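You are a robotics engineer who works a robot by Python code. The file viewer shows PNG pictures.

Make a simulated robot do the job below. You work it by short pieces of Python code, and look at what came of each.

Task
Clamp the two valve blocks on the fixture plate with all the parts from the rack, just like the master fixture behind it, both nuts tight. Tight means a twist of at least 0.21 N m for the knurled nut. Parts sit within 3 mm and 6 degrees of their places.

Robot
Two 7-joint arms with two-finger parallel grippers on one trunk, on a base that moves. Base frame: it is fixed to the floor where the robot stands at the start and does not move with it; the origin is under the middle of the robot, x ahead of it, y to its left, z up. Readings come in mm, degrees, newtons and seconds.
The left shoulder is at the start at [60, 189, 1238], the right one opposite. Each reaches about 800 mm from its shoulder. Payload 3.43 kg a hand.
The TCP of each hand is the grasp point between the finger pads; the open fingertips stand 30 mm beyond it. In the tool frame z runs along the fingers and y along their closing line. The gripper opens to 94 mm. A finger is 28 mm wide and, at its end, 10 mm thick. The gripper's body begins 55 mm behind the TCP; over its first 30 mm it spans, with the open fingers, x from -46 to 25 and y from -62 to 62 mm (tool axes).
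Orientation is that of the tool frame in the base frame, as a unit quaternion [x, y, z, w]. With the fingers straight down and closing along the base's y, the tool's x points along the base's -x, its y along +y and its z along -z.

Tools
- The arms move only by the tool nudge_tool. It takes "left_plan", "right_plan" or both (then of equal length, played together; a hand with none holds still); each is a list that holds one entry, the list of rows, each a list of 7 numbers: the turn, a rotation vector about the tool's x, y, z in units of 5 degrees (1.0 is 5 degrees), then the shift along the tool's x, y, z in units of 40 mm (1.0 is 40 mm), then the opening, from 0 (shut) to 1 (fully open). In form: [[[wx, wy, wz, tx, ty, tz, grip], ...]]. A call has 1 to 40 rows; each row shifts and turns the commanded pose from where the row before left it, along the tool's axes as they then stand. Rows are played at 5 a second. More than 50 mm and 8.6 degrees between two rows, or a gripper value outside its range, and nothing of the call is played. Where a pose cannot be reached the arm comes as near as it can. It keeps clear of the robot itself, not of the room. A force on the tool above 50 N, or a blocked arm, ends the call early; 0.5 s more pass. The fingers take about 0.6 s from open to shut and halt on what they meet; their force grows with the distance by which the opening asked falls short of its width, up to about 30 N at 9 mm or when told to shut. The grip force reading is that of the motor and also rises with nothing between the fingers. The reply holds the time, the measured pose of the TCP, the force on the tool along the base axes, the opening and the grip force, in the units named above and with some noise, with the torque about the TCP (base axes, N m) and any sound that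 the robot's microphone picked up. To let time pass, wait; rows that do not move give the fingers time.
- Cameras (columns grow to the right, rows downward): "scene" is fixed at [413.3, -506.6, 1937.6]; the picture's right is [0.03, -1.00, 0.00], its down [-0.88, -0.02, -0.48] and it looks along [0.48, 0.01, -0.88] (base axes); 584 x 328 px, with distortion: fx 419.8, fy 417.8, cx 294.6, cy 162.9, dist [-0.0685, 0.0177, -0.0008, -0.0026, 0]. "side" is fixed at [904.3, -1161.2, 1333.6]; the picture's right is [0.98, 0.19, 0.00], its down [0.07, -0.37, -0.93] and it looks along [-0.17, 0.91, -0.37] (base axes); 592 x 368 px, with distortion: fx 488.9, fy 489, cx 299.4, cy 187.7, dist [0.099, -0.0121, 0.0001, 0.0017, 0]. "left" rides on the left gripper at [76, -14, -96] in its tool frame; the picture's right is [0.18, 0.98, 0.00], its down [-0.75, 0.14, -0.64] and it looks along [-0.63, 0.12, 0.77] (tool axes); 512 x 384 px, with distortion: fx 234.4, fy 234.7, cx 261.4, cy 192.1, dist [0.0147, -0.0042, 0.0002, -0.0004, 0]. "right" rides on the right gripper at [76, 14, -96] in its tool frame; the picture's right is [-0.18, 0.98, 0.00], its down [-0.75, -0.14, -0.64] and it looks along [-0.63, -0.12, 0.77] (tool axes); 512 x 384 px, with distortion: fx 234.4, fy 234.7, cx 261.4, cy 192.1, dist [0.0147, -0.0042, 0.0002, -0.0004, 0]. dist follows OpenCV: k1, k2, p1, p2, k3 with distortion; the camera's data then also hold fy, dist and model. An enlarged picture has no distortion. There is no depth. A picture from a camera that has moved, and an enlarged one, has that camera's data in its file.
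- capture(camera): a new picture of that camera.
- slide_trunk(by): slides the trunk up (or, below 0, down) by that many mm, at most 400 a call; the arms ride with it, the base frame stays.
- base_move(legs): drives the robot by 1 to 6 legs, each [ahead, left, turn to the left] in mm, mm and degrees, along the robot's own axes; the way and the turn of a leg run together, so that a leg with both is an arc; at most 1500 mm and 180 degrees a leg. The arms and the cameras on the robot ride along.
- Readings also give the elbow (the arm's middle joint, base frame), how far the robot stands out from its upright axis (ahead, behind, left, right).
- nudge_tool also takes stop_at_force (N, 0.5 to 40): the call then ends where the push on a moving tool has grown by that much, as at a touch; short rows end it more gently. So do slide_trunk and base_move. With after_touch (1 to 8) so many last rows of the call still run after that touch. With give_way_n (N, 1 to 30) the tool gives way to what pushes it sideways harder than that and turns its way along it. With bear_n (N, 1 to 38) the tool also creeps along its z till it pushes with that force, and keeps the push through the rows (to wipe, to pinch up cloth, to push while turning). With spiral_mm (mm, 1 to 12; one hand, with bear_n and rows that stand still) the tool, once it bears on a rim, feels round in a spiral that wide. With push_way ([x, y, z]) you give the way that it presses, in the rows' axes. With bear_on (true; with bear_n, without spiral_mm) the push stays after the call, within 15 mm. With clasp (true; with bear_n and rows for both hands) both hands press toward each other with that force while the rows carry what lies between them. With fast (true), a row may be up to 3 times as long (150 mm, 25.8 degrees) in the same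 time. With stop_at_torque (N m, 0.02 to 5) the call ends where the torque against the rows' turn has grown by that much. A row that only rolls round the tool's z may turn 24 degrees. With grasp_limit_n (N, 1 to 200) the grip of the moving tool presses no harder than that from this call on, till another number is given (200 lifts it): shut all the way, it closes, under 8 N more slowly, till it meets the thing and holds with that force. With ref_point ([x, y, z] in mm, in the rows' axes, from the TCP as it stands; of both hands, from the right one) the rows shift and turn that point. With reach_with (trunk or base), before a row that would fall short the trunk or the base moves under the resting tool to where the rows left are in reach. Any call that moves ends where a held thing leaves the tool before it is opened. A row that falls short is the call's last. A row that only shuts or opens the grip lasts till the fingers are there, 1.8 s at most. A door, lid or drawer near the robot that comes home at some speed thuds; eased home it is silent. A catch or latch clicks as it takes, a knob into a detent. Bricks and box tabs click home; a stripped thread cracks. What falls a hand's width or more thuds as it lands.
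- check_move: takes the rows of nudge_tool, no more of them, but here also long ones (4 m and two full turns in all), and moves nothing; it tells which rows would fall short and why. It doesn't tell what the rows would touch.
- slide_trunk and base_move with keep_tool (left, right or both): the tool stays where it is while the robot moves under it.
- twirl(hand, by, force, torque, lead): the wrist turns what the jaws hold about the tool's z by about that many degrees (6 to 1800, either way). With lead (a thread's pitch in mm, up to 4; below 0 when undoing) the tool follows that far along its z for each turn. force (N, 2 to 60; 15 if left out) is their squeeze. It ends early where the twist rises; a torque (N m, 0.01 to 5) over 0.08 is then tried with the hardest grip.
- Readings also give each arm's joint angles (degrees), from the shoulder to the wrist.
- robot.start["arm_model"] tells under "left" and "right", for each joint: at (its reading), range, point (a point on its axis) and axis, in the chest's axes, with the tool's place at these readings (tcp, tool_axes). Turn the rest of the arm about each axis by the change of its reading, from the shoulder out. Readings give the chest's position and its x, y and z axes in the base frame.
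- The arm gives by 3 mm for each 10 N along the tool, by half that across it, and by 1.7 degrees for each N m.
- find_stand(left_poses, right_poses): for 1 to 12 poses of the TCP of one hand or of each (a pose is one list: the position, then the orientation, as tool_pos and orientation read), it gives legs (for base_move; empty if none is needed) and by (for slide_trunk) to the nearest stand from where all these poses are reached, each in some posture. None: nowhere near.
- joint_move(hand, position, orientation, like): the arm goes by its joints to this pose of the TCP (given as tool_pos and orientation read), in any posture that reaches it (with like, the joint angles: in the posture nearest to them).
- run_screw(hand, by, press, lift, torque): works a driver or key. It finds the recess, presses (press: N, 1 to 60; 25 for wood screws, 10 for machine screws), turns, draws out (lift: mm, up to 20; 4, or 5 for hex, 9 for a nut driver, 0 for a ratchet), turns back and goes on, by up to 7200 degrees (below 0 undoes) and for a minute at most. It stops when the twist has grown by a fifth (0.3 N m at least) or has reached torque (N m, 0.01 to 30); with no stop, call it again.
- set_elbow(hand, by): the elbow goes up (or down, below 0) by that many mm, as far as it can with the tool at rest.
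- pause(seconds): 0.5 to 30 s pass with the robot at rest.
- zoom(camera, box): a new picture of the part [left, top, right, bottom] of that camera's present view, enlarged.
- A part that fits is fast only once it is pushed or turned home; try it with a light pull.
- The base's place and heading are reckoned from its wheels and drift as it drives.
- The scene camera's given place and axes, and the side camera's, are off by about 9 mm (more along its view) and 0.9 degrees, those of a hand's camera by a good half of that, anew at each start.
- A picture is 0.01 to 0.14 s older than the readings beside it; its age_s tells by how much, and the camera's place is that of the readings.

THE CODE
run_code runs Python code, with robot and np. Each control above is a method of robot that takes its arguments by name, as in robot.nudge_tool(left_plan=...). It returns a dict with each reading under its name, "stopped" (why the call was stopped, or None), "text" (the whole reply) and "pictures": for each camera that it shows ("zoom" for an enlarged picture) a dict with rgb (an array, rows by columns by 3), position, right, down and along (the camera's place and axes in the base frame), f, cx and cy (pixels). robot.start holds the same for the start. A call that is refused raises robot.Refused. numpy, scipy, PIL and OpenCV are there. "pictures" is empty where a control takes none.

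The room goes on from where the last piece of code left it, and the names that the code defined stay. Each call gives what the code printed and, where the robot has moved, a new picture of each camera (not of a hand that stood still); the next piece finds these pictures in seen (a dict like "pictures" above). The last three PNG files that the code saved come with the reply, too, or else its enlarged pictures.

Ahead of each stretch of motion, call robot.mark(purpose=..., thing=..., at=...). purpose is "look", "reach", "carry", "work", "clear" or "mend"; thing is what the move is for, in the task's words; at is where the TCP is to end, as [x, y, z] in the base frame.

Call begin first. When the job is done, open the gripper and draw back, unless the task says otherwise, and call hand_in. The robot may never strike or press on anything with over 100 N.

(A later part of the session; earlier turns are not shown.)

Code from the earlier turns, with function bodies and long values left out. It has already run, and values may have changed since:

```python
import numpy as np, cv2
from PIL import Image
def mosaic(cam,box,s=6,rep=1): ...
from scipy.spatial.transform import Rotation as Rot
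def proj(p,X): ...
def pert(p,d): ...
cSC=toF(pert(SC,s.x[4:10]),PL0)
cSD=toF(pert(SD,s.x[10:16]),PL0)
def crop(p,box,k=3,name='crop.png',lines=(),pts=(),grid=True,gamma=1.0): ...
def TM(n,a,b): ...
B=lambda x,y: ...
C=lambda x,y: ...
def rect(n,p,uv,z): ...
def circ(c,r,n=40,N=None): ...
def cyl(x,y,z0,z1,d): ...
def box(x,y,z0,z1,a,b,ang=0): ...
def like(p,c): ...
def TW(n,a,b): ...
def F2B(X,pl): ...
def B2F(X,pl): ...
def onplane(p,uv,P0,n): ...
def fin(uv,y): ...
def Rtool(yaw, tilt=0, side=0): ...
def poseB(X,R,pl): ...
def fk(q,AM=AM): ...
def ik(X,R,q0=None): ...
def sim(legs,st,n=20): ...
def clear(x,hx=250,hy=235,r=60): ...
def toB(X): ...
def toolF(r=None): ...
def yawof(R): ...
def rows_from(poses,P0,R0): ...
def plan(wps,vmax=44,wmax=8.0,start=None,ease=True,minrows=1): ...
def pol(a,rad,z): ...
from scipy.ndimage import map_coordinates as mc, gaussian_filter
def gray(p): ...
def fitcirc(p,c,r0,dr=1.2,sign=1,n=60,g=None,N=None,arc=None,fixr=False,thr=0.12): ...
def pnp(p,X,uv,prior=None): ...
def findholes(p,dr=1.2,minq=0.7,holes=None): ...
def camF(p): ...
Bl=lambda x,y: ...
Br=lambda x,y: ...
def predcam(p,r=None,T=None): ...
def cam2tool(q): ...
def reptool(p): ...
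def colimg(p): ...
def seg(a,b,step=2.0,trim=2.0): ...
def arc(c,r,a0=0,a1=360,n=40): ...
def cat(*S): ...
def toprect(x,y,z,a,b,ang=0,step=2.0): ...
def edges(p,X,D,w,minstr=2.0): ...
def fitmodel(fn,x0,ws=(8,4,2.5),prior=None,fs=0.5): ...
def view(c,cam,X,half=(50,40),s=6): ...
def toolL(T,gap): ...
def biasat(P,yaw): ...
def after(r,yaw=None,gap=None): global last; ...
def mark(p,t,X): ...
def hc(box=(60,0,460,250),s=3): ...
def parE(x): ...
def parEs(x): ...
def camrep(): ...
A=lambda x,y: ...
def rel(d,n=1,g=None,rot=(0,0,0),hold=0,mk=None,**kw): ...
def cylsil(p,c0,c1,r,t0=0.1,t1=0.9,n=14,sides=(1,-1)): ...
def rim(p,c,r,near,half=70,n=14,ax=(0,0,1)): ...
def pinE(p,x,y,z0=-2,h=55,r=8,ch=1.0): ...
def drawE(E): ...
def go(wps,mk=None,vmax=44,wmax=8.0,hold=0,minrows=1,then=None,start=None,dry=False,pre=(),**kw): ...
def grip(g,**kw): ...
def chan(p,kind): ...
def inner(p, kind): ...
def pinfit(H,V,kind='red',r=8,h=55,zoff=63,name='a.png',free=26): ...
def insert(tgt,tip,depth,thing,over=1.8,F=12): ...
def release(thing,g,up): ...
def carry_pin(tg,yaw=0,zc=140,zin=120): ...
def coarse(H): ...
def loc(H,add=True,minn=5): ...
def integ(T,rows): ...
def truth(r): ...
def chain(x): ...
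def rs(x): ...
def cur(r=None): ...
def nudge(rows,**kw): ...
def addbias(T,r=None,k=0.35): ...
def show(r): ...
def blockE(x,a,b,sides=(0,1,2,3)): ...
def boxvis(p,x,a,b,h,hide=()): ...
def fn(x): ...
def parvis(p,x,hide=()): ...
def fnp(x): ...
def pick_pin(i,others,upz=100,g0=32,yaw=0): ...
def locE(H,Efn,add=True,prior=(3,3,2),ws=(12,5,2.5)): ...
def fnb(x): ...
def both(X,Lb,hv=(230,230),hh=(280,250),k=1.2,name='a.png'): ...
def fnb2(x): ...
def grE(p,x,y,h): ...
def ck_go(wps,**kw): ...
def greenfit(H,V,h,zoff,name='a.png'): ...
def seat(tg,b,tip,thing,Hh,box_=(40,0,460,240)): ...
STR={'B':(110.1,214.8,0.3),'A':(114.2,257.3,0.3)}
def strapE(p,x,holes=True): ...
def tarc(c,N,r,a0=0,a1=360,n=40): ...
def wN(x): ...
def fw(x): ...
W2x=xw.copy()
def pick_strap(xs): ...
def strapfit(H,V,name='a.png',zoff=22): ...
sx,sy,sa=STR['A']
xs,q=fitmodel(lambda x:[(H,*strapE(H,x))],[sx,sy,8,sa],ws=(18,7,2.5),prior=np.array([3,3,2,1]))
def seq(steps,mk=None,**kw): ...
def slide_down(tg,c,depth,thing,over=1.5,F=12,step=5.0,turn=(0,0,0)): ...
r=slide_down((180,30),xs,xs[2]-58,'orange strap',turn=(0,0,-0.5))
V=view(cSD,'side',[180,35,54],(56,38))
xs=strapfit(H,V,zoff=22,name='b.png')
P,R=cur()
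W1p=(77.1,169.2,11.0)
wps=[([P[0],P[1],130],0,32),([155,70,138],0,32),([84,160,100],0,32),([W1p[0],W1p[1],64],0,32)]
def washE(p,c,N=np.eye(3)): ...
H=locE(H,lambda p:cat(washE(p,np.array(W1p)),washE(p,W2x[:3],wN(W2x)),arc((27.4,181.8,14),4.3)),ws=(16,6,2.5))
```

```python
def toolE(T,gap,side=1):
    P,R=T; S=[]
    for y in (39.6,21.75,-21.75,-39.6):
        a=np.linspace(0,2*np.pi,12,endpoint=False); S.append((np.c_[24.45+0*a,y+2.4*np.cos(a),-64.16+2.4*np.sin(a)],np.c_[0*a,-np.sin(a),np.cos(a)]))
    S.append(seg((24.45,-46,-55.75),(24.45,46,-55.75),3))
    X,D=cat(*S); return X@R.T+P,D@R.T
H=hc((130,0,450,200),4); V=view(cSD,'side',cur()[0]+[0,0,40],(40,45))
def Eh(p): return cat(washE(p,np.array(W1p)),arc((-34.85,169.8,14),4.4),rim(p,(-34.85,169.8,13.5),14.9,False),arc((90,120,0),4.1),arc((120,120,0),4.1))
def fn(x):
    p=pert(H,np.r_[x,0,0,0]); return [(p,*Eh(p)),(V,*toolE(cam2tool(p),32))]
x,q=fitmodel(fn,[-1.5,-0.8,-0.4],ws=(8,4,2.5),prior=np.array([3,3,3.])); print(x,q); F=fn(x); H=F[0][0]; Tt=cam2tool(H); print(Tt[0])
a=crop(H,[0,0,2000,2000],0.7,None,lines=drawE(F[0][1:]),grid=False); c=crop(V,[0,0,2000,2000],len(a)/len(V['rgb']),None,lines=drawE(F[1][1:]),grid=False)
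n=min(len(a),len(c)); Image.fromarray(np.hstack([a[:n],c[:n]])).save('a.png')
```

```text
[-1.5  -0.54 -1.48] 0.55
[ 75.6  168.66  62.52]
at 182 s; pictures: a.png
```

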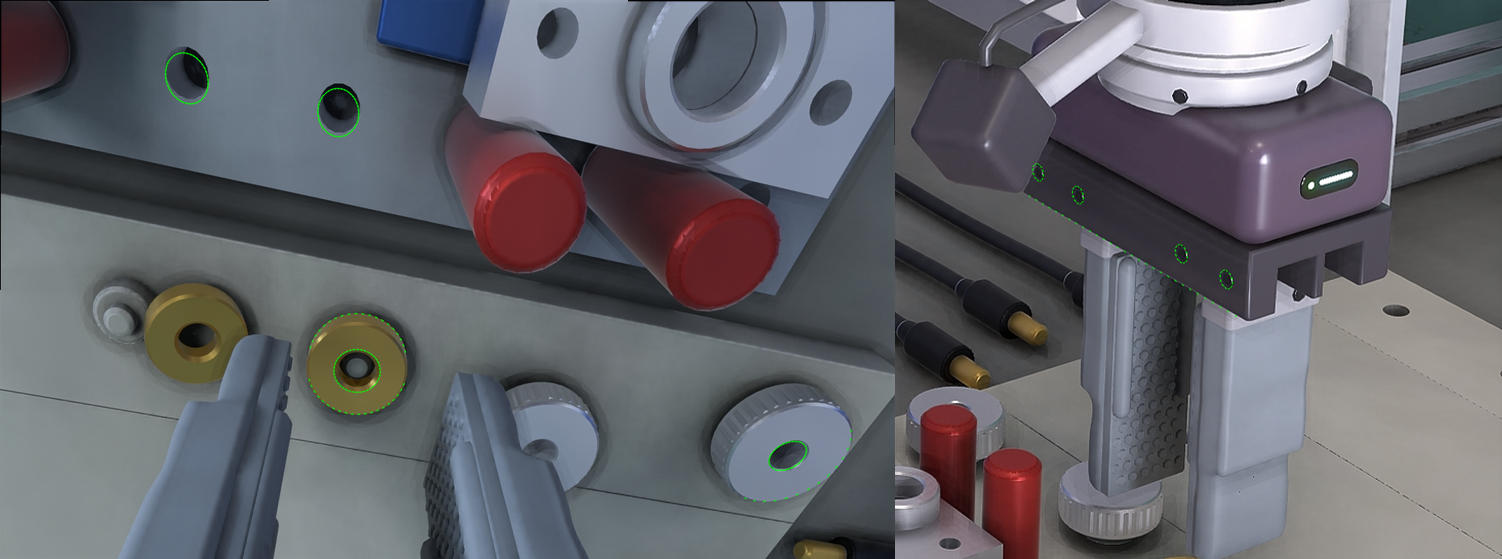

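```python
addbias(Tt)
r=go([([W1p[0],W1p[1],50],0,30),([W1p[0],W1p[1],34.5],0,30)],vmax=15,start=Tt,then=0)
assert 20<r['left_finger_gap']<24.6 and r['stopped'] is None
P,R=cur()
wps=[([P[0],P[1],62],0,0),([73,155,104],0,0),([36,50,128],0,0),([30,30,119],0,0)]
ck_go(wps,mk=('carry','washer',[30,30,77]))
def washfit(H,V,c0=None,n0=(0,0),name='a.png',ws=(12,5,2.5)):
    P,R=cam2tool(H); c0=P+R[:,2]*23.5 if c0 is None else c0
    def fn(x):
        N=wN(x); c=x[:3]; n=N[:,2]
        return [(H,*cat(tarc(c,N,5.5),rim(H,c-n*0.5,11.85,False,40,14,n),rim(H,c-n*5.5,11.85,True,55,18,n)))]
    x,q=fitmodel(fn,[*c0,*n0],ws=ws,prior=np.array([2,3,1.5,4,2])); print('washer',x,'q',q,'in tool',R.T@(x[:3]-P))
    N=wN(x); L=[circ(x[:3],12,N=N),circ(x[:3]-6*N[:,2],12,N=N)]
    uv=proj(V,x[:3])[0]; uh=proj(H,x[:3])[0]
    a=crop(V,[uv[0]-100,uv[1]-80,uv[0]+100,uv[1]+90],2.8,None,lines=L,grid=False); c=crop(H,[uh[0]-170,uh[1]-170,uh[0]+170,uh[1]+170],1.4,None,lines=drawE(fn(x)[0][1:]),grid=False)
    n=min(len(a),len(c)); Image.fromarray(np.hstack([a[:n],c[:n]])).save(name); return x
H=loc(hc((60,0,420,240),4)); Hz=like(mosaic('left',[215,105,305,195],6),H); Hw=H; H=Hz; V=view(cSD,'side',[30,30,90],(30,28))
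xw=washfit(H,V,ws=(18,7,3))
```

```text
t 183.3 cmd [ 78.1 169.6  35.5] yaw -0.0 read-cmd [-0.9  0.6 -0.3] F [ 0.3 -0.1  0.1] T [-0.02 -0.04  0.03] gap 22.9 grip 29.9 
t 185.0 cmd [ 30.  30. 119.] yaw -0.0 read-cmd [-2.2 -0.8  0.6] F [ 0.1  0.4 -0.8] T [ 0.04 -0.03 -0.02] gap 22.9 grip 30.2 
holes 16 rms 0.06 true [ 29.28  30.37 119.98] off [-0.72  0.37  0.98] rot [ 0.01 -0.13  0.16]
washer [29.21 29.97 95.84 -0.65 -2.43] q 0.93 in tool [ 0.4   0.13 24.14]
at 185 s; pictures: scene, left, side, a.png
```

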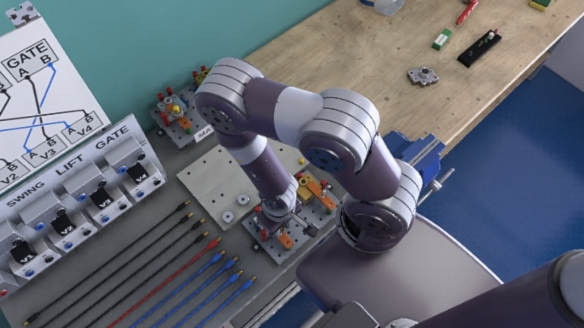

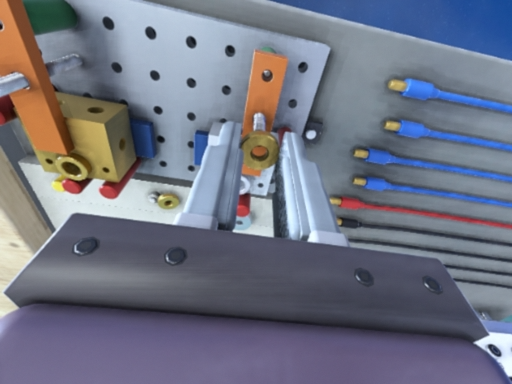

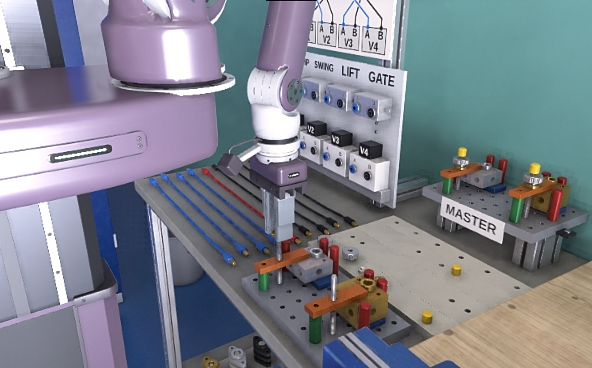

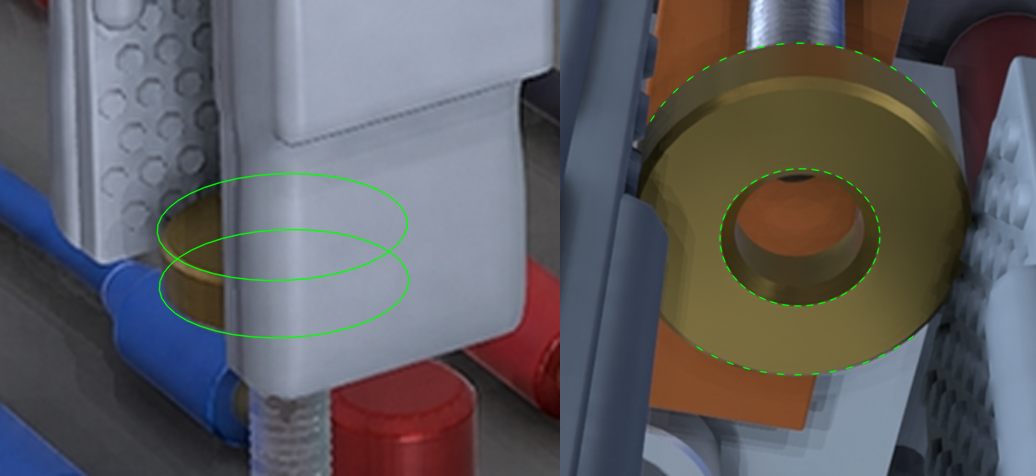

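```python
r=slide_down((30,30),xw,xw[2]-52.4,'washer',over=0.3,step=5)
Hn=loc(hc((20,0,420,240),3),add=False); zt=cam2tool(Hn)[0][2]-24.14; print('washer top',zt)
assert r['stopped'] is None and zt<53.8
release('washer',32,45)
P,R=cur()
n2=wN(W2x)[:,2]; c2=W2x[:3]-3*n2; yw2=np.degrees(np.arctan2(n2[0],-n2[1])); print('centre',c2,'yaw',yw2)
xd=Rtool(yw2)[:,0]; g2=c2[:2]+xd[:2]*2.0
wps=[([P[0],P[1],118],0,32),([48,58,130],-16,34),([g2[0]-6,g2[1]-2,112],yw2+8,36),([g2[0],g2[1],62],yw2,36)]
ck_go(wps,mk=('reach','washer',[*g2,29.5]))
H=hc((130,0,450,200),4); V=view(cSD,'side',cur()[0]+[0,0,20],(40,50))
a=crop(H,[0,0,2000,2000],0.7,None,lines=drawE(washE(H,W2x[:3],wN(W2x)))+[circ((27.4,181.8,14),15),circ((77.2,169.3,9),2.3),circ((133.3,169.3,9),2.3)],grid=False); c=crop(V,[0,0,2000,2000],len(a)/len(V['rgb']),None,lines=toolL(cur(),36),grid=False)
n=min(len(a),len(c)); Image.fromarray(np.hstack([a[:n],c[:n]])).save('a.png')
```

```text
t 187.5 cmd [30.5 30.2 75.6] yaw 0.1 read-cmd [0.1 0.  1.3] F [-0.9  0.2  2.3] T [-0.04  0.06  0.04] gap 22.9 grip 29.8 
holes 15 rms 0.05 true [30.65 29.89 77.17] off [ 0.11 -0.26  1.56] rot [-0.    0.06  0.13]
washer top 53.02636337184454
t 188.1 cmd [30.5 30.2 75.6] yaw 0.1 read-cmd [ 1.9 -0.1  0.4] F [-0.6 -0.3 -0.3] T [ 0.01 -0.01  0.03] gap 32.0 grip 0.2 
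centre [116.04 171.44   4.63] yaw -102.58323293621243
t 191.8 cmd [114.1 171.9  62. ] yaw -102.6 read-cmd [ 0.7  0.5 -0.2] F [0.6 0.4 0.1] T [ 0.01 -0.03 -0.01] gap 35.1 grip 0.1
at 192 s; pictures: scene, left, side, a.png
```

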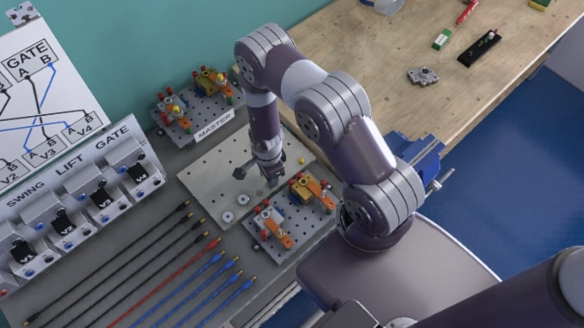

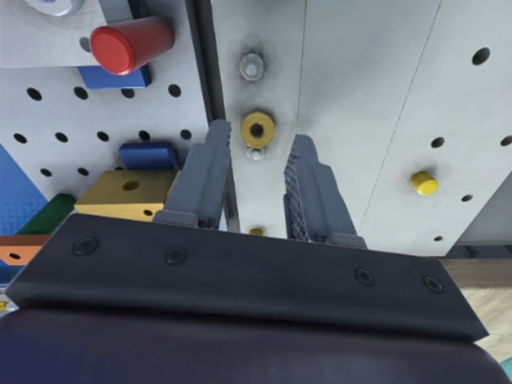

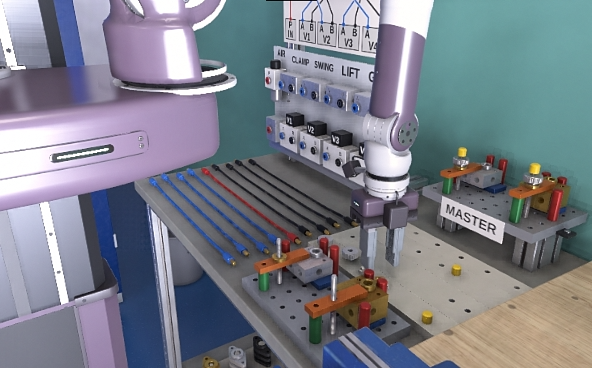

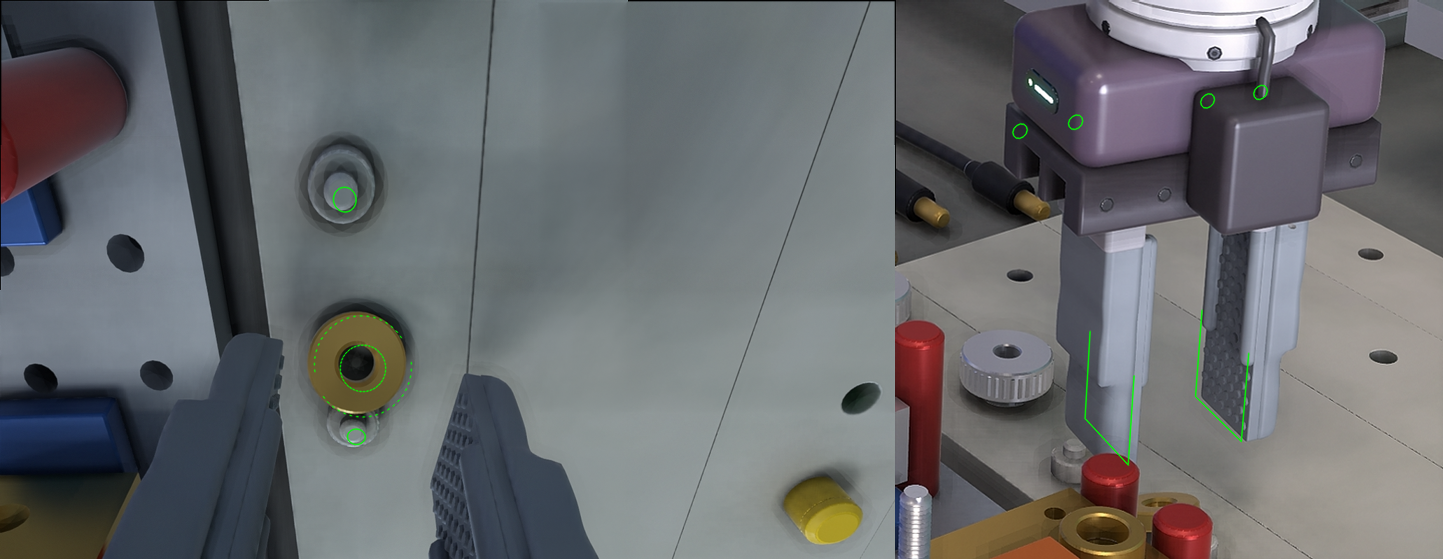

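```python
H=loc(hc((0,0,330,220),4)); Tt=cam2tool(H); Hz=like(mosaic('left',[215,85,305,175],6),H)
def fw(x):
    N=wN(x); c=x[:3]; n=N[:,2]
    return [(Hz,*cat(tarc(c,N,5.5),rim(Hz,c-n*0.5,11.85,False,85,20,n),rim(Hz,c-n*5.5,11.85,True,85,20,n))),(cSD,*washE(cSD,c,N)),(cSC,*washE(cSC,c,N))]
xw,q=fitmodel(fw,W2x,ws=(12,5,2.5)); print(xw,q,wN(xw)[:,2]); 
xh,q=fitmodel(lambda x:fw(x)[:1],xw,ws=(6,2.5),prior=np.array([2,2,.3,1,1])); print(xh,q)
crop(Hz,[0,0,2000,2000],1,'a.png',lines=drawE(fw(xh)[0][1:]),grid=False)
```

```text
holes 11 rms 0.05 true [115.64 173.27  61.98] off [ 1.55  1.39 -0.02] rot [0.16 0.64 0.03]
[114.98 171.86   7.32  -4.22 -17.51] 0.71 [-0.3   0.07  0.95]
[114.54 171.9    8.37  -4.33 -17.42] 0.79
at 192 s; pictures: a.png
```

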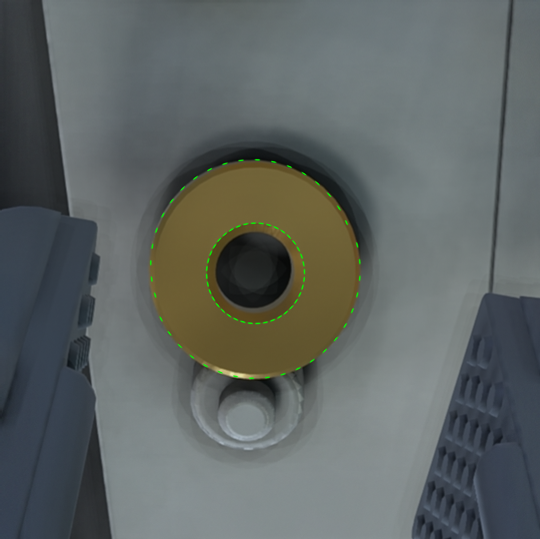

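```python
n2=wN(xw)[:,2]; c2=xw[:3]-3*n2; yw2=np.degrees(np.arctan2(n2[0],-n2[1])); g2=c2[:2]+Rtool(yw2)[:2,0]*2.0
r=go([([*g2,46],yw2,32),([*g2,30.3],yw2,30)],vmax=15,start=Tt,then=0)
print(r['left_finger_gap'])
Hw=loc(hc((0,0,330,220),4),add=False); H=like(mosaic('left',[215,105,305,195],6),Hw); V=view(cSD,'side',c2,(30,28))
xw=washfit(H,V,c0=xw[:3],n0=xw[3:],ws=(18,7,3))
P,R=cam2tool(H); wt=R.T@(xw[:3]-P); wn=R.T@wN(xw)[:,2]; print(wt,wn)
```

```text
t 193.4 cmd [113.2 171.2  30.3] yaw -103.6 read-cmd [ 0.9 -1.  -1.2] F [ 0.6  0.1 -0.1] T [-0.02  0.01 -0.02] gap 23.0 grip 30.1 
23.0
holes 8 rms 0.05 true [113.67 170.43  30.2 ] off [ 0.51 -0.72 -0.11] rot [0.21 0.15 0.01]
washer [113.2  170.48  11.15  -7.46  -8.61] q 0.46 in tool [ 0.55 -0.12 19.05]
[ 0.55 -0.12 19.05] [ 0.17  0.09 -0.98]
at 193 s; pictures: scene, left, side, a.png
```

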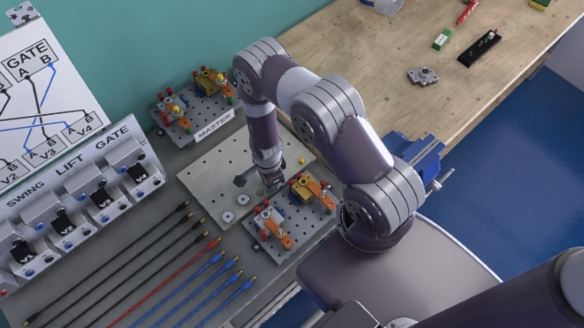

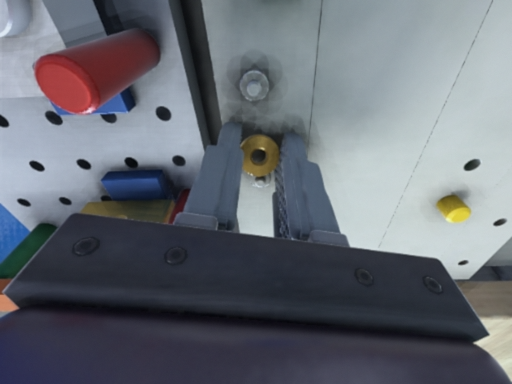

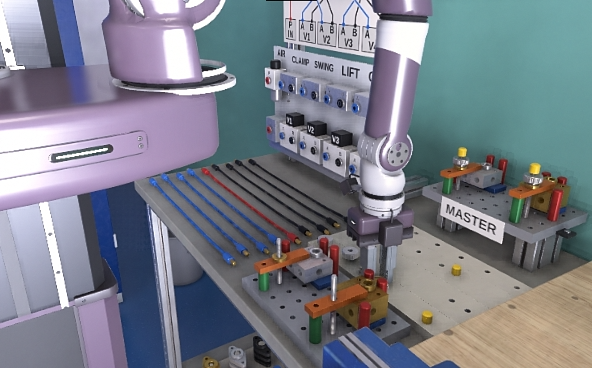

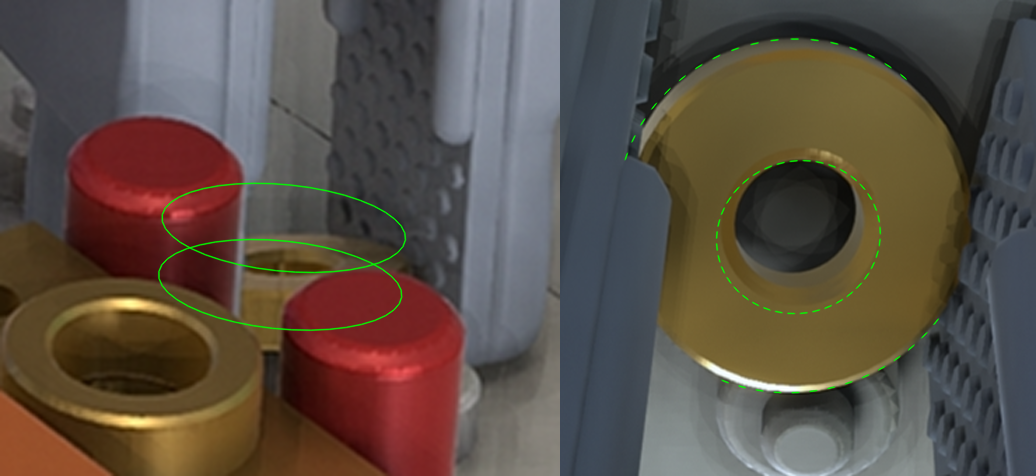

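```python
def washfit2(H,V,c0,n0,name='a.png',ws=(8,4,2.5),pz=0.3):
    P,R=cam2tool(H)
    def fn(x):
        N=wN(x); c=x[:3]; n=N[:,2]
        return [(H,*cat(rim(H,c,5.5,False,80,16,n),rim(H,c-n*0.5,11.85,False,40,14,n),rim(H,c-n*5.5,11.85,True,55,18,n),rim(H,c-n*5,4.5,True,60,14,n),rim(H,c-n*5,4.5,False,60,14,n)))]
    x,q=fitmodel(fn,[*c0,*n0],ws=ws,prior=np.array([2,2,pz,2,2])); N=wN(x); print('washer',x,'q',q,'in tool',R.T@(x[:3]-P),R.T@N[:,2])
    L=[circ(x[:3],12,N=N),circ(x[:3]-6*N[:,2],12,N=N)]
    uv=proj(V,x[:3])[0]; uh=proj(H,x[:3])[0]
    a=crop(V,[uv[0]-100,uv[1]-80,uv[0]+100,uv[1]+90],2.8,None,lines=L,grid=False); c=crop(H,[uh[0]-170,uh[1]-170,uh[0]+170,uh[1]+170],1.4,None,lines=drawE(fn(x)[0][1:]),grid=False)
    n=min(len(a),len(c)); Image.fromarray(np.hstack([a[:n],c[:n]])).save(name); return x
P,R=cam2tool(H); n0=R@np.array([np.sin(np.radians(18)),0,-np.cos(np.radians(18))])
def n2ang(n): return np.degrees([-n[1],np.arcsin(n[0])])
xw=washfit2(H,V,P+R@np.array([-1.0,0,22.9]),n2ang(n0))
```

```text
washer [113.88 170.55   8.64  -8.06 -18.14] q 0.78 in tool [-0.09  0.11 21.56] [ 0.33  0.06 -0.94]
at 193 s; pictures: a.png
```

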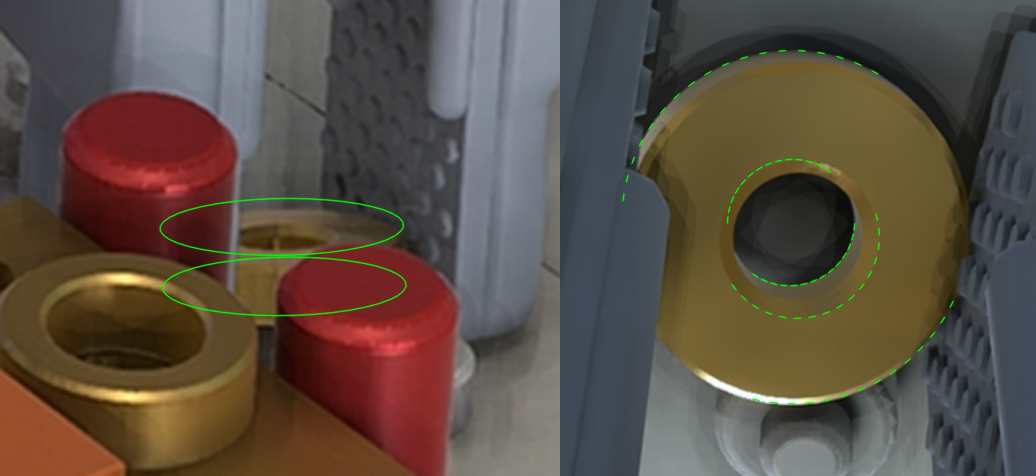

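```python
wt=np.array([-0.9,0,22.7]); ANG=(-22.7,-18,0); Rw=Rtool(*ANG); print(Rw@np.array([np.sin(np.radians(18)),0,-np.cos(np.radians(18))]))
tc=np.array([180,30,108])-Rw@wt; print(tc)
P,R=cur()
wps=[([P[0],P[1],62],yw2,0),([124,160,112],-88,0),([165,80,142],(-34,-2,0),0),([tc[0],tc[1]+2,140],(-23,-15,0),0),(tc,ANG,0)]
r=ck_go(wps,mk=('carry','washer',tc-[0,0,37])); print(r['left_joint angles'])
Hw=loc(hc((100,0,480,240),4)); H=like(mosaic('left',[215,105,305,195],6),Hw); V=view(cSD,'side',[180,30,105],(30,28))
P,R=cam2tool(H); xw=washfit2(H,V,P+R@wt,(0,0),pz=0.1)
```

```text
[-0. -0.  1.]
[182.38  35.68 129.87]
t 196.7 cmd [182.4  35.7 129.9] yaw -22.7 read-cmd [-0.5  0.1  1.5] F [-0.2  0.6 -0.7] T [0.02 0.02 0.02] gap 23.0 grip 29.6 
[67.0, 58.5, 4.1, 132.9, 9.4, 2.2, -9.0]
holes 13 rms 1.11 true [182.99  36.54 130.86] off [0.61 0.86 0.99] rot [-0.15 -0.16  0.14]
washer [180.44  30.55 110.14  -0.65  -3.56] q 0.66 in tool [-0.23  0.13 21.72] [ 0.32  0.06 -0.94]
at 197 s; pictures: scene, left, side, a.png
```

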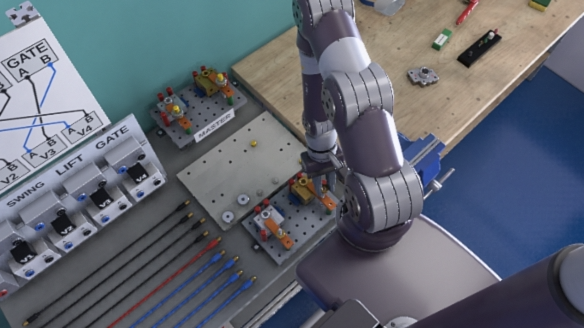

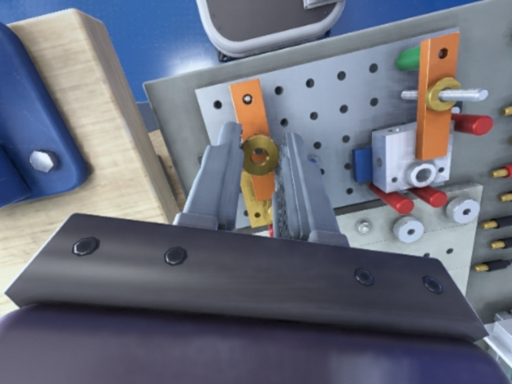

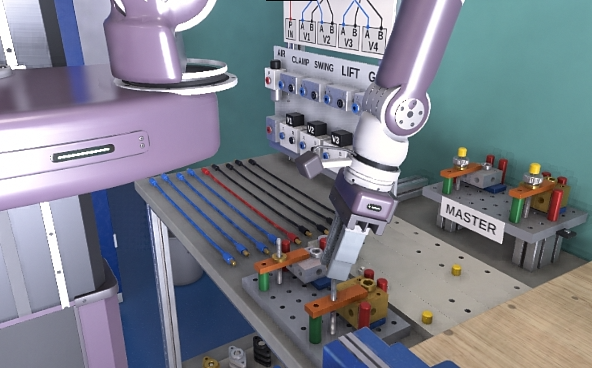

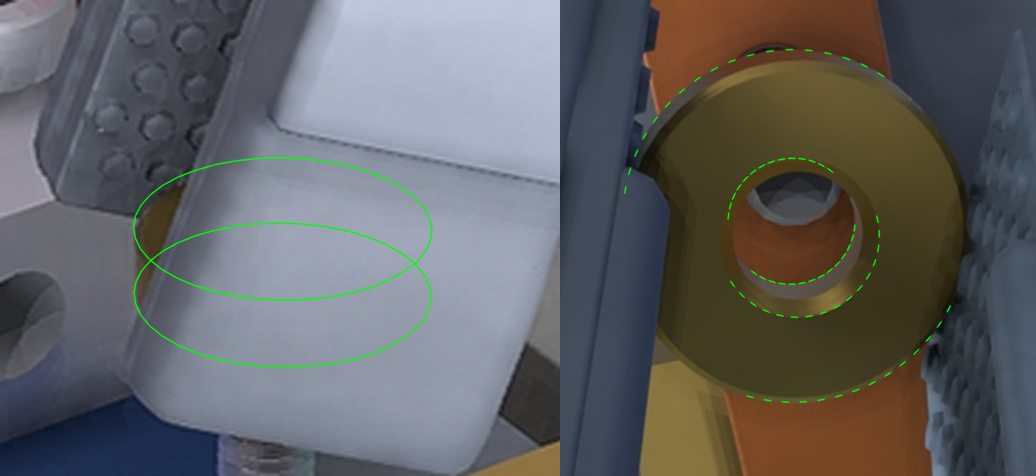

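```python
def loc(H,add=True,minn=5):
    gray(H); q=coarse(H); q0=q
    for it in range(2):
        X,uv,rad=findholes(q,1.3 if it==0 else 1.0)
        if len(X)<minn: print('few holes',len(X)); raise RuntimeError('few holes')
        q,e,s=pnp(q0,X,uv,prior=(3.,0.25))
        k=np.linalg.norm(proj(q,X)-uv,axis=1)<0.8
        if not k.all(): X,uv=X[k],uv[k]; q,e,s=pnp(q0,X,uv,prior=(3.,0.25))
    T=cam2tool(q); P,R=cur(); 
    print('holes',len(X),'rms %.2f'%e,'true',T[0],'off',T[0]-P,'rot',np.degrees(Rot.from_matrix(T[1]@R.T).as_rotvec()))
    if add: addbias(T)
    return q
Hw=loc(Hw,add=False); P,R=cam2tool(Hw); c=P+R@np.array([-0.7,0.1,22.5]); print(c)
r=slide_down((180,30),c,P[2]-32.9-59.5,'washer',over=0,step=5)
V=view(cSD,'side',[180,30,70],(30,28)); crop(V,[0,0,2000,2000],1,'b.png',grid=False)
assert r['stopped'] is None
release('washer',34,45)
V=view(cSD,'side',[180,30,70],(30,28)); crop(V,[0,0,2000,2000],1,'a.png',grid=False,lines=cyl(180,30,58,64,24))
```

```text
holes 12 rms 0.04 true [182.96  36.71 130.96] off [0.37 0.72 0.75] rot [-0.15 -0.13  0.12]
[180.53  30.86 109.36]
t 199.0 cmd [182.1  35.1  91.7] yaw -22.6 read-cmd [ 0.1 -0.4  0.4] F [ 0.2  0.5 -0.3] T [-0.01  0.01  0.  ] gap 23.0 grip 29.8 
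t 199.6 cmd [182.1  35.1  91.7] yaw -22.6 read-cmd [-0.5  0.4 -1.9] F [ 0.3 -1.   0.6] T [-0.03  0.03  0.01] gap 33.8 grip 0.1
at 200 s; pictures: scene, left, side, b.png, a.png
```

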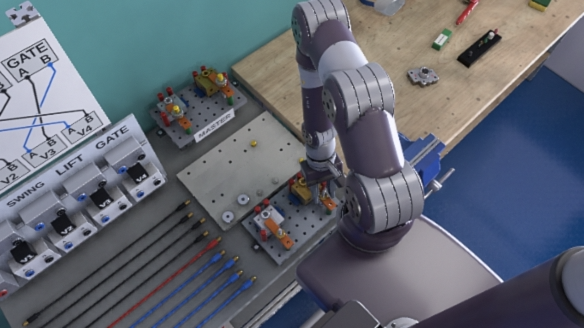

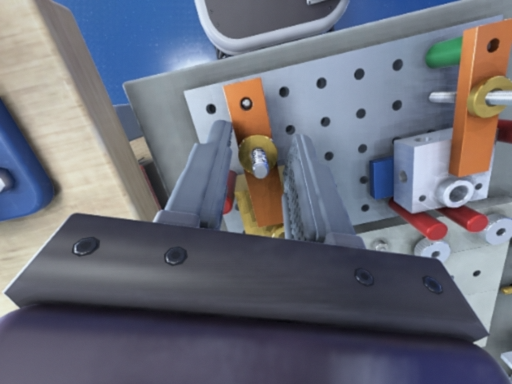

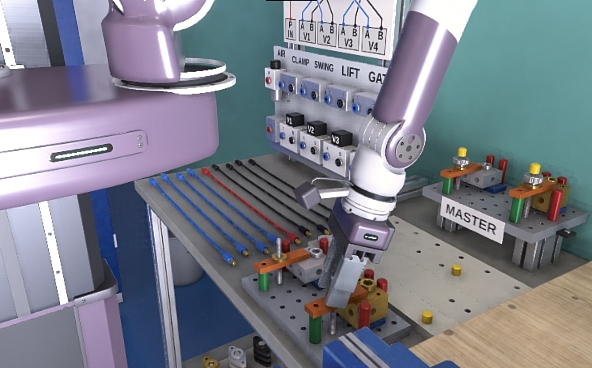

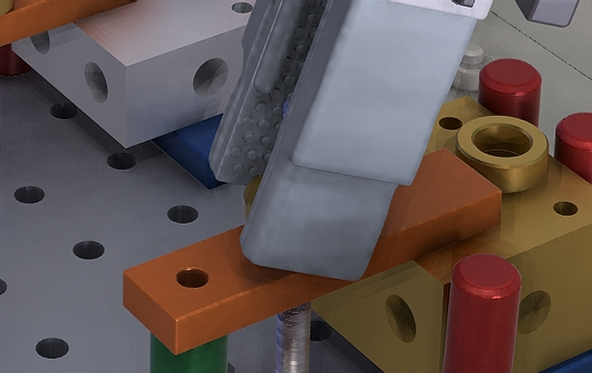

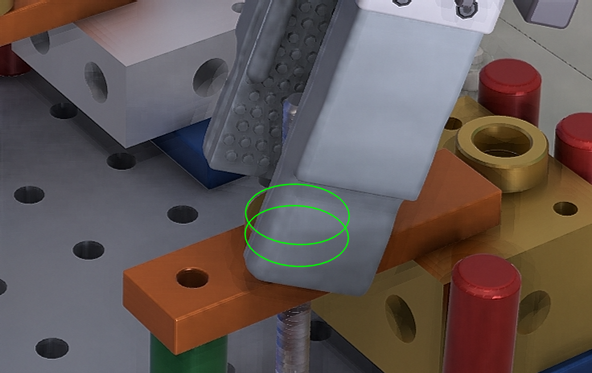

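```python
for (u,v,zt) in ((180,30,92),(30,30,80)):
    zz=np.arange(5,zt,0.05); d=cSD['position'][:2]-[u,v]; d/=np.linalg.norm(d)
    X=np.c_[u+4*d[0]+0*zz,v+4*d[1]+0*zz,zz]; uv=proj(cSD,X); s=mc(cSD['rgb'].astype(float).mean(2),[uv[:,1],uv[:,0]],order=1); s=(s-gaussian_filter(s,60))*np.hanning(len(s))
    ps=np.arange(0.8,4.2,0.005); A_=[abs((s*np.exp(2j*np.pi*zz/p)).sum()) for p in ps]; print('pitch',ps[np.argmax(A_)])
P,R=cur(); NUT={'2':(27.4,181.8),'1':(-34.85,169.8)}
nx,ny=NUT['2']
wps=[([P[0]+2,P[1]+5,134],(-22.6,-16,0),34),([150,80,136],(-10,0,0),38),([40,174,104],50,42),([nx,ny,66],58,42)]
ck_go(wps,mk=('reach','knurled nut',[nx,ny,32]))
H=loc(hc((180,0,512,240),4)); Tt=cam2tool(H); Hz=like(mosaic('left',[212,85,305,175],6),H)
def nutE(p,c,n=(0,0,1),w=85): 
    c=np.array(c,float); n=np.array(n,float)
    return cat(rim(p,c,4.45,False,170,24,n),rim(p,c-n*0.7,14.9,False,w,20,n),rim(p,c-n*10.4,14.9,True,w,20,n))
xn,q=fitmodel(lambda x:[(Hz,*nutE(Hz,x))],[nx,ny,14],ws=(14,6,2.5),prior=np.array([2,2,.1])); print(xn,q)
crop(Hz,[0,0,2000,2000],1,'a.png',lines=drawE(nutE(Hz,xn)),grid=False)
```

```text
pitch 1.2500000000000004
pitch 1.2500000000000004
t 203.0 cmd [ 27.4 181.8  66. ] yaw 58.0 read-cmd [-1.1 -0.5 -0. ] F [-0.6  1.   0.3] T [ 0.    0.   -0.01] gap 42.5 grip 0.1 
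few holes 0
Traceback (most recent call last):
  File "code82", line 10, in <module>
    H=loc(hc((180,0,512,240),4)); Tt=cam2tool(H); Hz=like(mosaic('left',[212,85,305,175],6),H)
  File "code81", line 6, in loc
    if len(X)<minn: print('few holes',len(X)); raise RuntimeError('few holes')
                                               ^^^^^^^^^^^^^^^^^^^^^^^^^^^^^^^
RuntimeError: few holes
at 203 s; pictures: scene, left, side, 876_zoom.png, 877_zoom.png, 878_zoom.png
```

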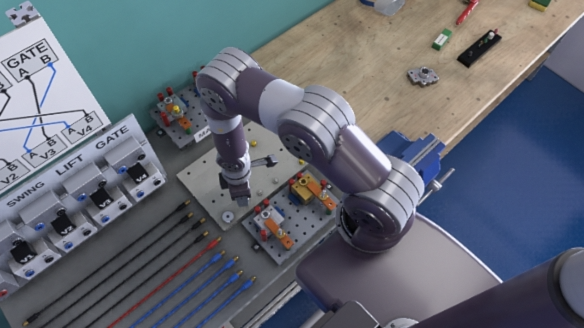

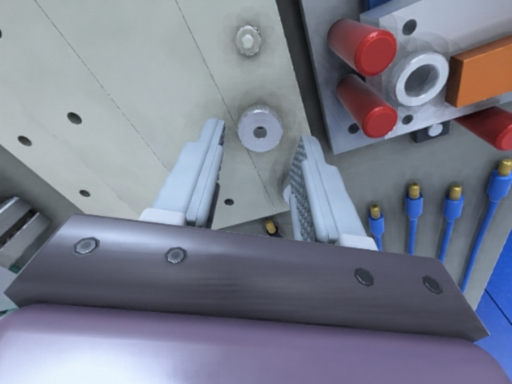

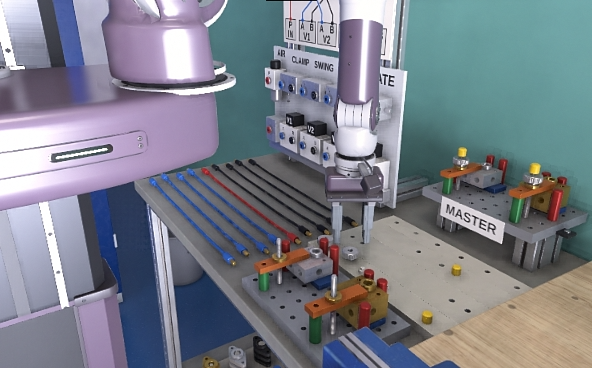

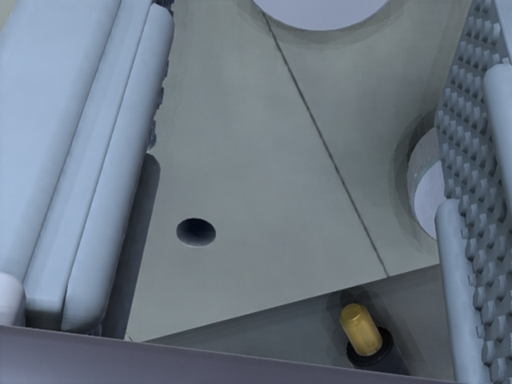

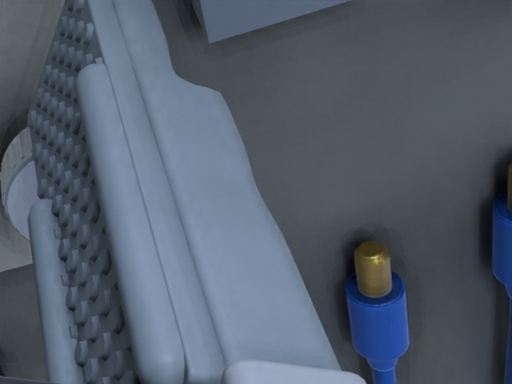

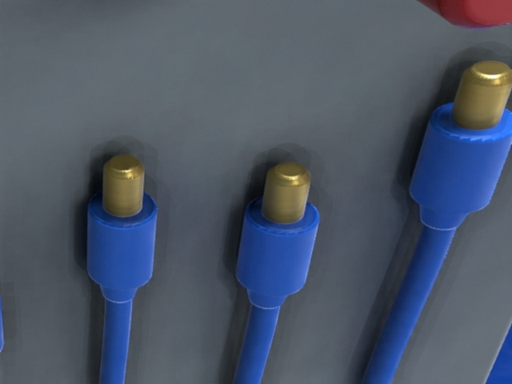

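```python
def nutE(p,c,n=(0,0,1),w=85): 
    c=np.array(c,float); n=np.array(n,float)
    return cat(rim(p,c,4.45,False,170,24,n),rim(p,c-n*0.7,14.9,False,w,20,n),rim(p,c-n*10.4,14.9,True,w,20,n))
def loc2(Eh,box_=(205,80,315,180),ws=(14,6,2.5)):
    H=hc(box_,6); V=view(cSD,'side',cur()[0]+[0,0,40],(48,45))
    def fn(x):
        p=pert(H,np.r_[x,0,0,0]); return [(p,*Eh(p)),(V,*toolE(cam2tool(p),32))]
    x,q=fitmodel(fn,[0,0,0],ws=ws,prior=np.array([3,3,3.])); F=fn(x); H=F[0][0]; Tt=cam2tool(H); print('off',x,q,'true',Tt[0])
    a=crop(H,[0,0,2000,2000],0.8,None,lines=drawE(F[0][1:]),grid=False); c=crop(V,[0,0,2000,2000],len(a)/len(V['rgb']),None,lines=drawE(F[1][1:]),grid=False)
    n=min(len(a),len(c)); Image.fromarray(np.hstack([a[:n],c[:n]])).save('a.png'); return Tt,q
Tt,q=loc2(lambda p:nutE(p,(nx,ny,14)))
```

```text
off [ 0.3   0.16 -0.08] 0.45 true [ 27.7  181.96  65.92]
at 203 s; pictures: a.png
```

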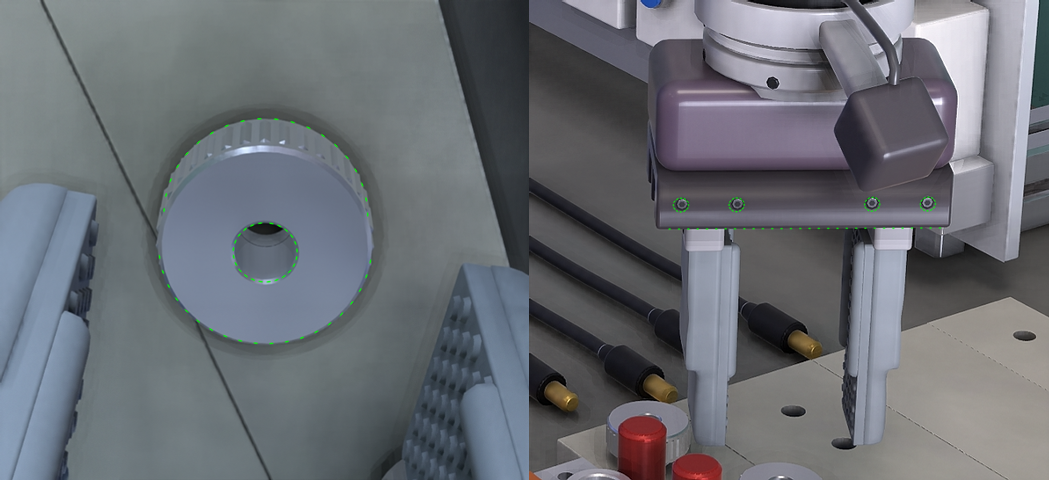

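```python
addbias(Tt)
r=go([([nx,ny,50],58,40),([nx,ny,32.5],58,38)],vmax=17,start=Tt,then=0)
assert 27<r['left_finger_gap']<31 and r['stopped'] is None
P,R=cur()
wps=[([P[0],P[1],64],58,0),([28,166,108],58,0),([30,52,132],58,0),([30,30,123],58,0)]
ck_go(wps,mk=('carry','knurled nut',[30,30,115]))
def nutfit(H,V,zoff=18.5,name='a.png'):
    P,R=cam2tool(H)
    def fn(x):
        n=wN(x)[:,2]; c=x[:3]
        return [(H,*nutE(H,c,n,45)),(V,*cat(rim(V,c,4.45,False,170,16,n),rim(V,c-n*0.7,14.9,False,40,14,n),rim(V,c-n*10.4,14.9,True,40,14,n)))]
    x,q=fitmodel(fn,[*(P+R[:,2]*zoff),*n2ang(-R[:,2])],ws=(12,5,2.5),prior=np.array([2,2,2,1,1])); print('nut',x,'q',q,'in tool',R.T@(x[:3]-P))
    F=fn(x); uv=proj(V,x[:3]-[0,0,10])[0]; uh=proj(H,x[:3])[0]
    a=crop(V,[uv[0]-100,uv[1]-90,uv[0]+100,uv[1]+90],2.7,None,lines=drawE(F[1][1:]),grid=False); c=crop(H,[uh[0]-200,uh[1]-230,uh[0]+200,uh[1]+180],1.18,None,lines=drawE(F[0][1:]),grid=False)
    n=min(len(a),len(c)); Image.fromarray(np.hstack([a[:n],c[:n]])).save(name); return x
Hw=loc(hc((100,0,480,240),4)); H=like(mosaic('left',[212,100,310,200],6),Hw); V=view(cSD,'side',[30,30,95],(30,28))
xn=nutfit(H,V)
```

```text
t 204.7 cmd [ 27.2 181.7  32.6] yaw 58.0 read-cmd [-0.6 -0.3 -1.6] F [-0.6 -0.1  0.9] T [-0.01 -0.   -0.01] gap 28.9 grip 29.7 
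t 206.6 cmd [ 30.  30. 123.] yaw 58.0 read-cmd [-0.3 -1.1  0.9] F [ 0.6  0.1 -1.3] T [-0.03  0.01  0.  ] gap 28.9 grip 29.7 
holes 7 rms 0.05 true [ 30.82  28.09 123.45] off [ 0.82 -1.91  0.45] rot [ 0.08 -0.14  0.08]
nut [ 31.08  28.16 105.49  -0.03   1.42] q 0.77 in tool [ 0.17 -0.15 17.96]
at 207 s; pictures: scene, left, side, a.png
```

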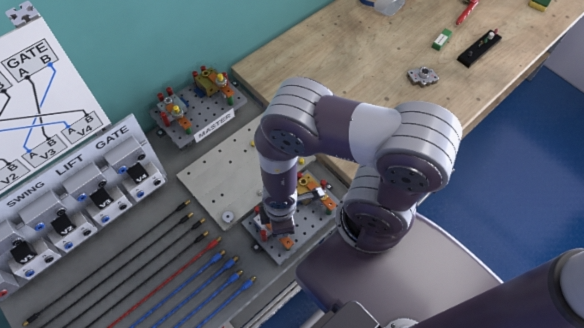

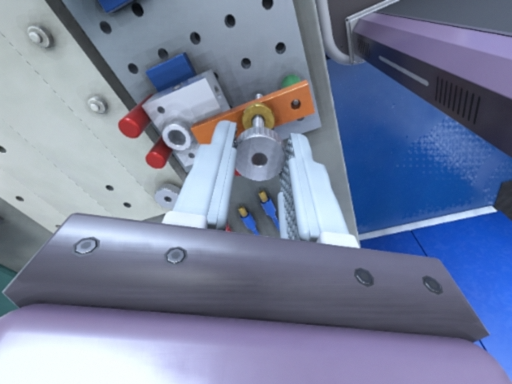

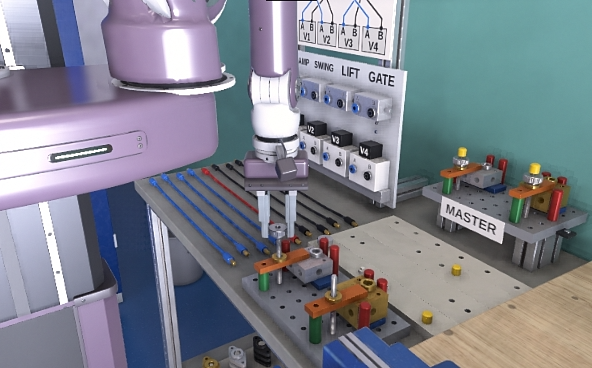

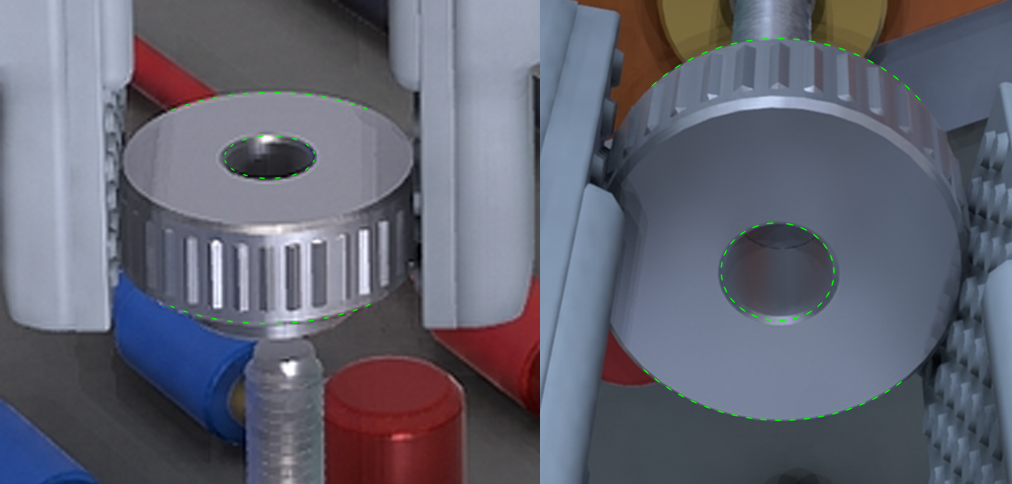

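```python
r=seq([([30.0-30.95,30-28.15,-2],1,0),([0,0,0],1,0),([0,0,-14],7,0),([0,0,0],2,0)],mk=('carry','knurled nut',[30,30,114]),stop_at_force=5)
Hw=loc(hc((100,0,480,240),4),add=False); H=like(mosaic('left',[212,100,310,200],6),Hw); V=view(cSD,'side',[30,30,90],(30,28))
xn=nutfit(H,V,18)
```

```text
t 209.0 cmd [ 29.3  31.2 107.2] yaw 58.0 read-cmd [ 0.6 -0.4 -0.6] F [ 2.4 -1.9  0.6] T [-0.03 -0.06  0.04] gap 28.9 grip 30.6 
holes 6 rms 0.05 true [ 30.09  30.25 108.01] off [ 0.76 -0.93  0.86] rot [-0.02 -0.06  0.06]
nut [30.33 30.12 90.22  0.95  0.67] q 0.77 in tool [ 0.24  0.   17.79]
at 209 s; pictures: scene, left, side, a.png
```

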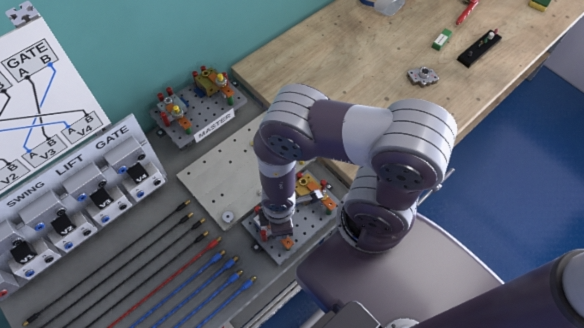

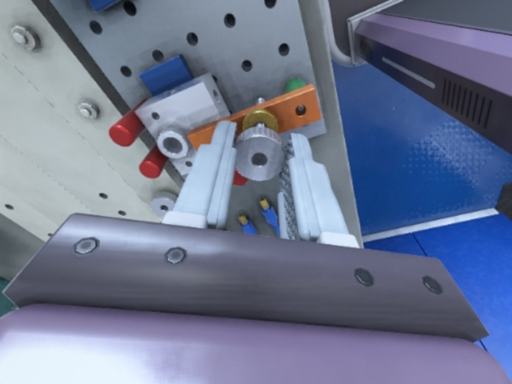

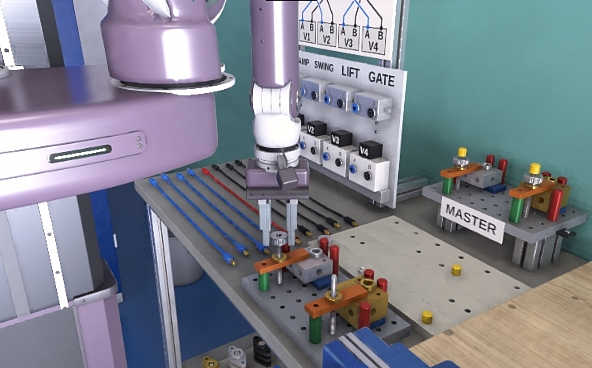

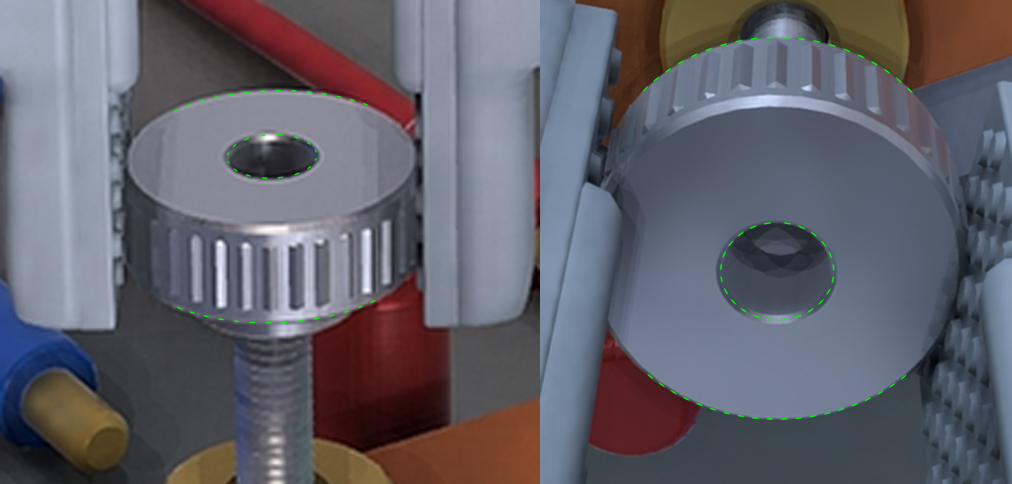

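```python
r=seq([([0.5,-0.6,-1],1,0),([0,0,-22],10,0),([0,0,0],2,0)],mk=('carry','knurled nut',[30,30,90]),stop_at_force=5)
Hw=loc(hc((100,0,512,240),4),add=False,minn=4); H=like(mosaic('left',[212,100,310,200],6),Hw); V=view(cSD,'side',[30,30,80],(30,28))
xn=nutfit(H,V,18)
```

```text
t 211.4 cmd [29.8 30.6 90.9] yaw 58.0 read-cmd [-1.2  0.2 -0. ] F [ 1.6 -0.9 -2.5] T [ 0.   -0.04 -0.03] gap 28.9 grip 30.1 | stopped in row 9 (left hand): the force on the tool changed by as much as was asked; the commanded pose now li
holes 6 rms 0.06 true [30.2  29.9  91.22] off [ 0.37 -0.68  0.35] rot [ 0.07 -0.06  0.06]
nut [30.62 29.92 73.02  0.16  1.59] q 0.71 in tool [ 0.33 -0.19 18.2 ]
at 211 s; pictures: scene, left, side, a.png
```

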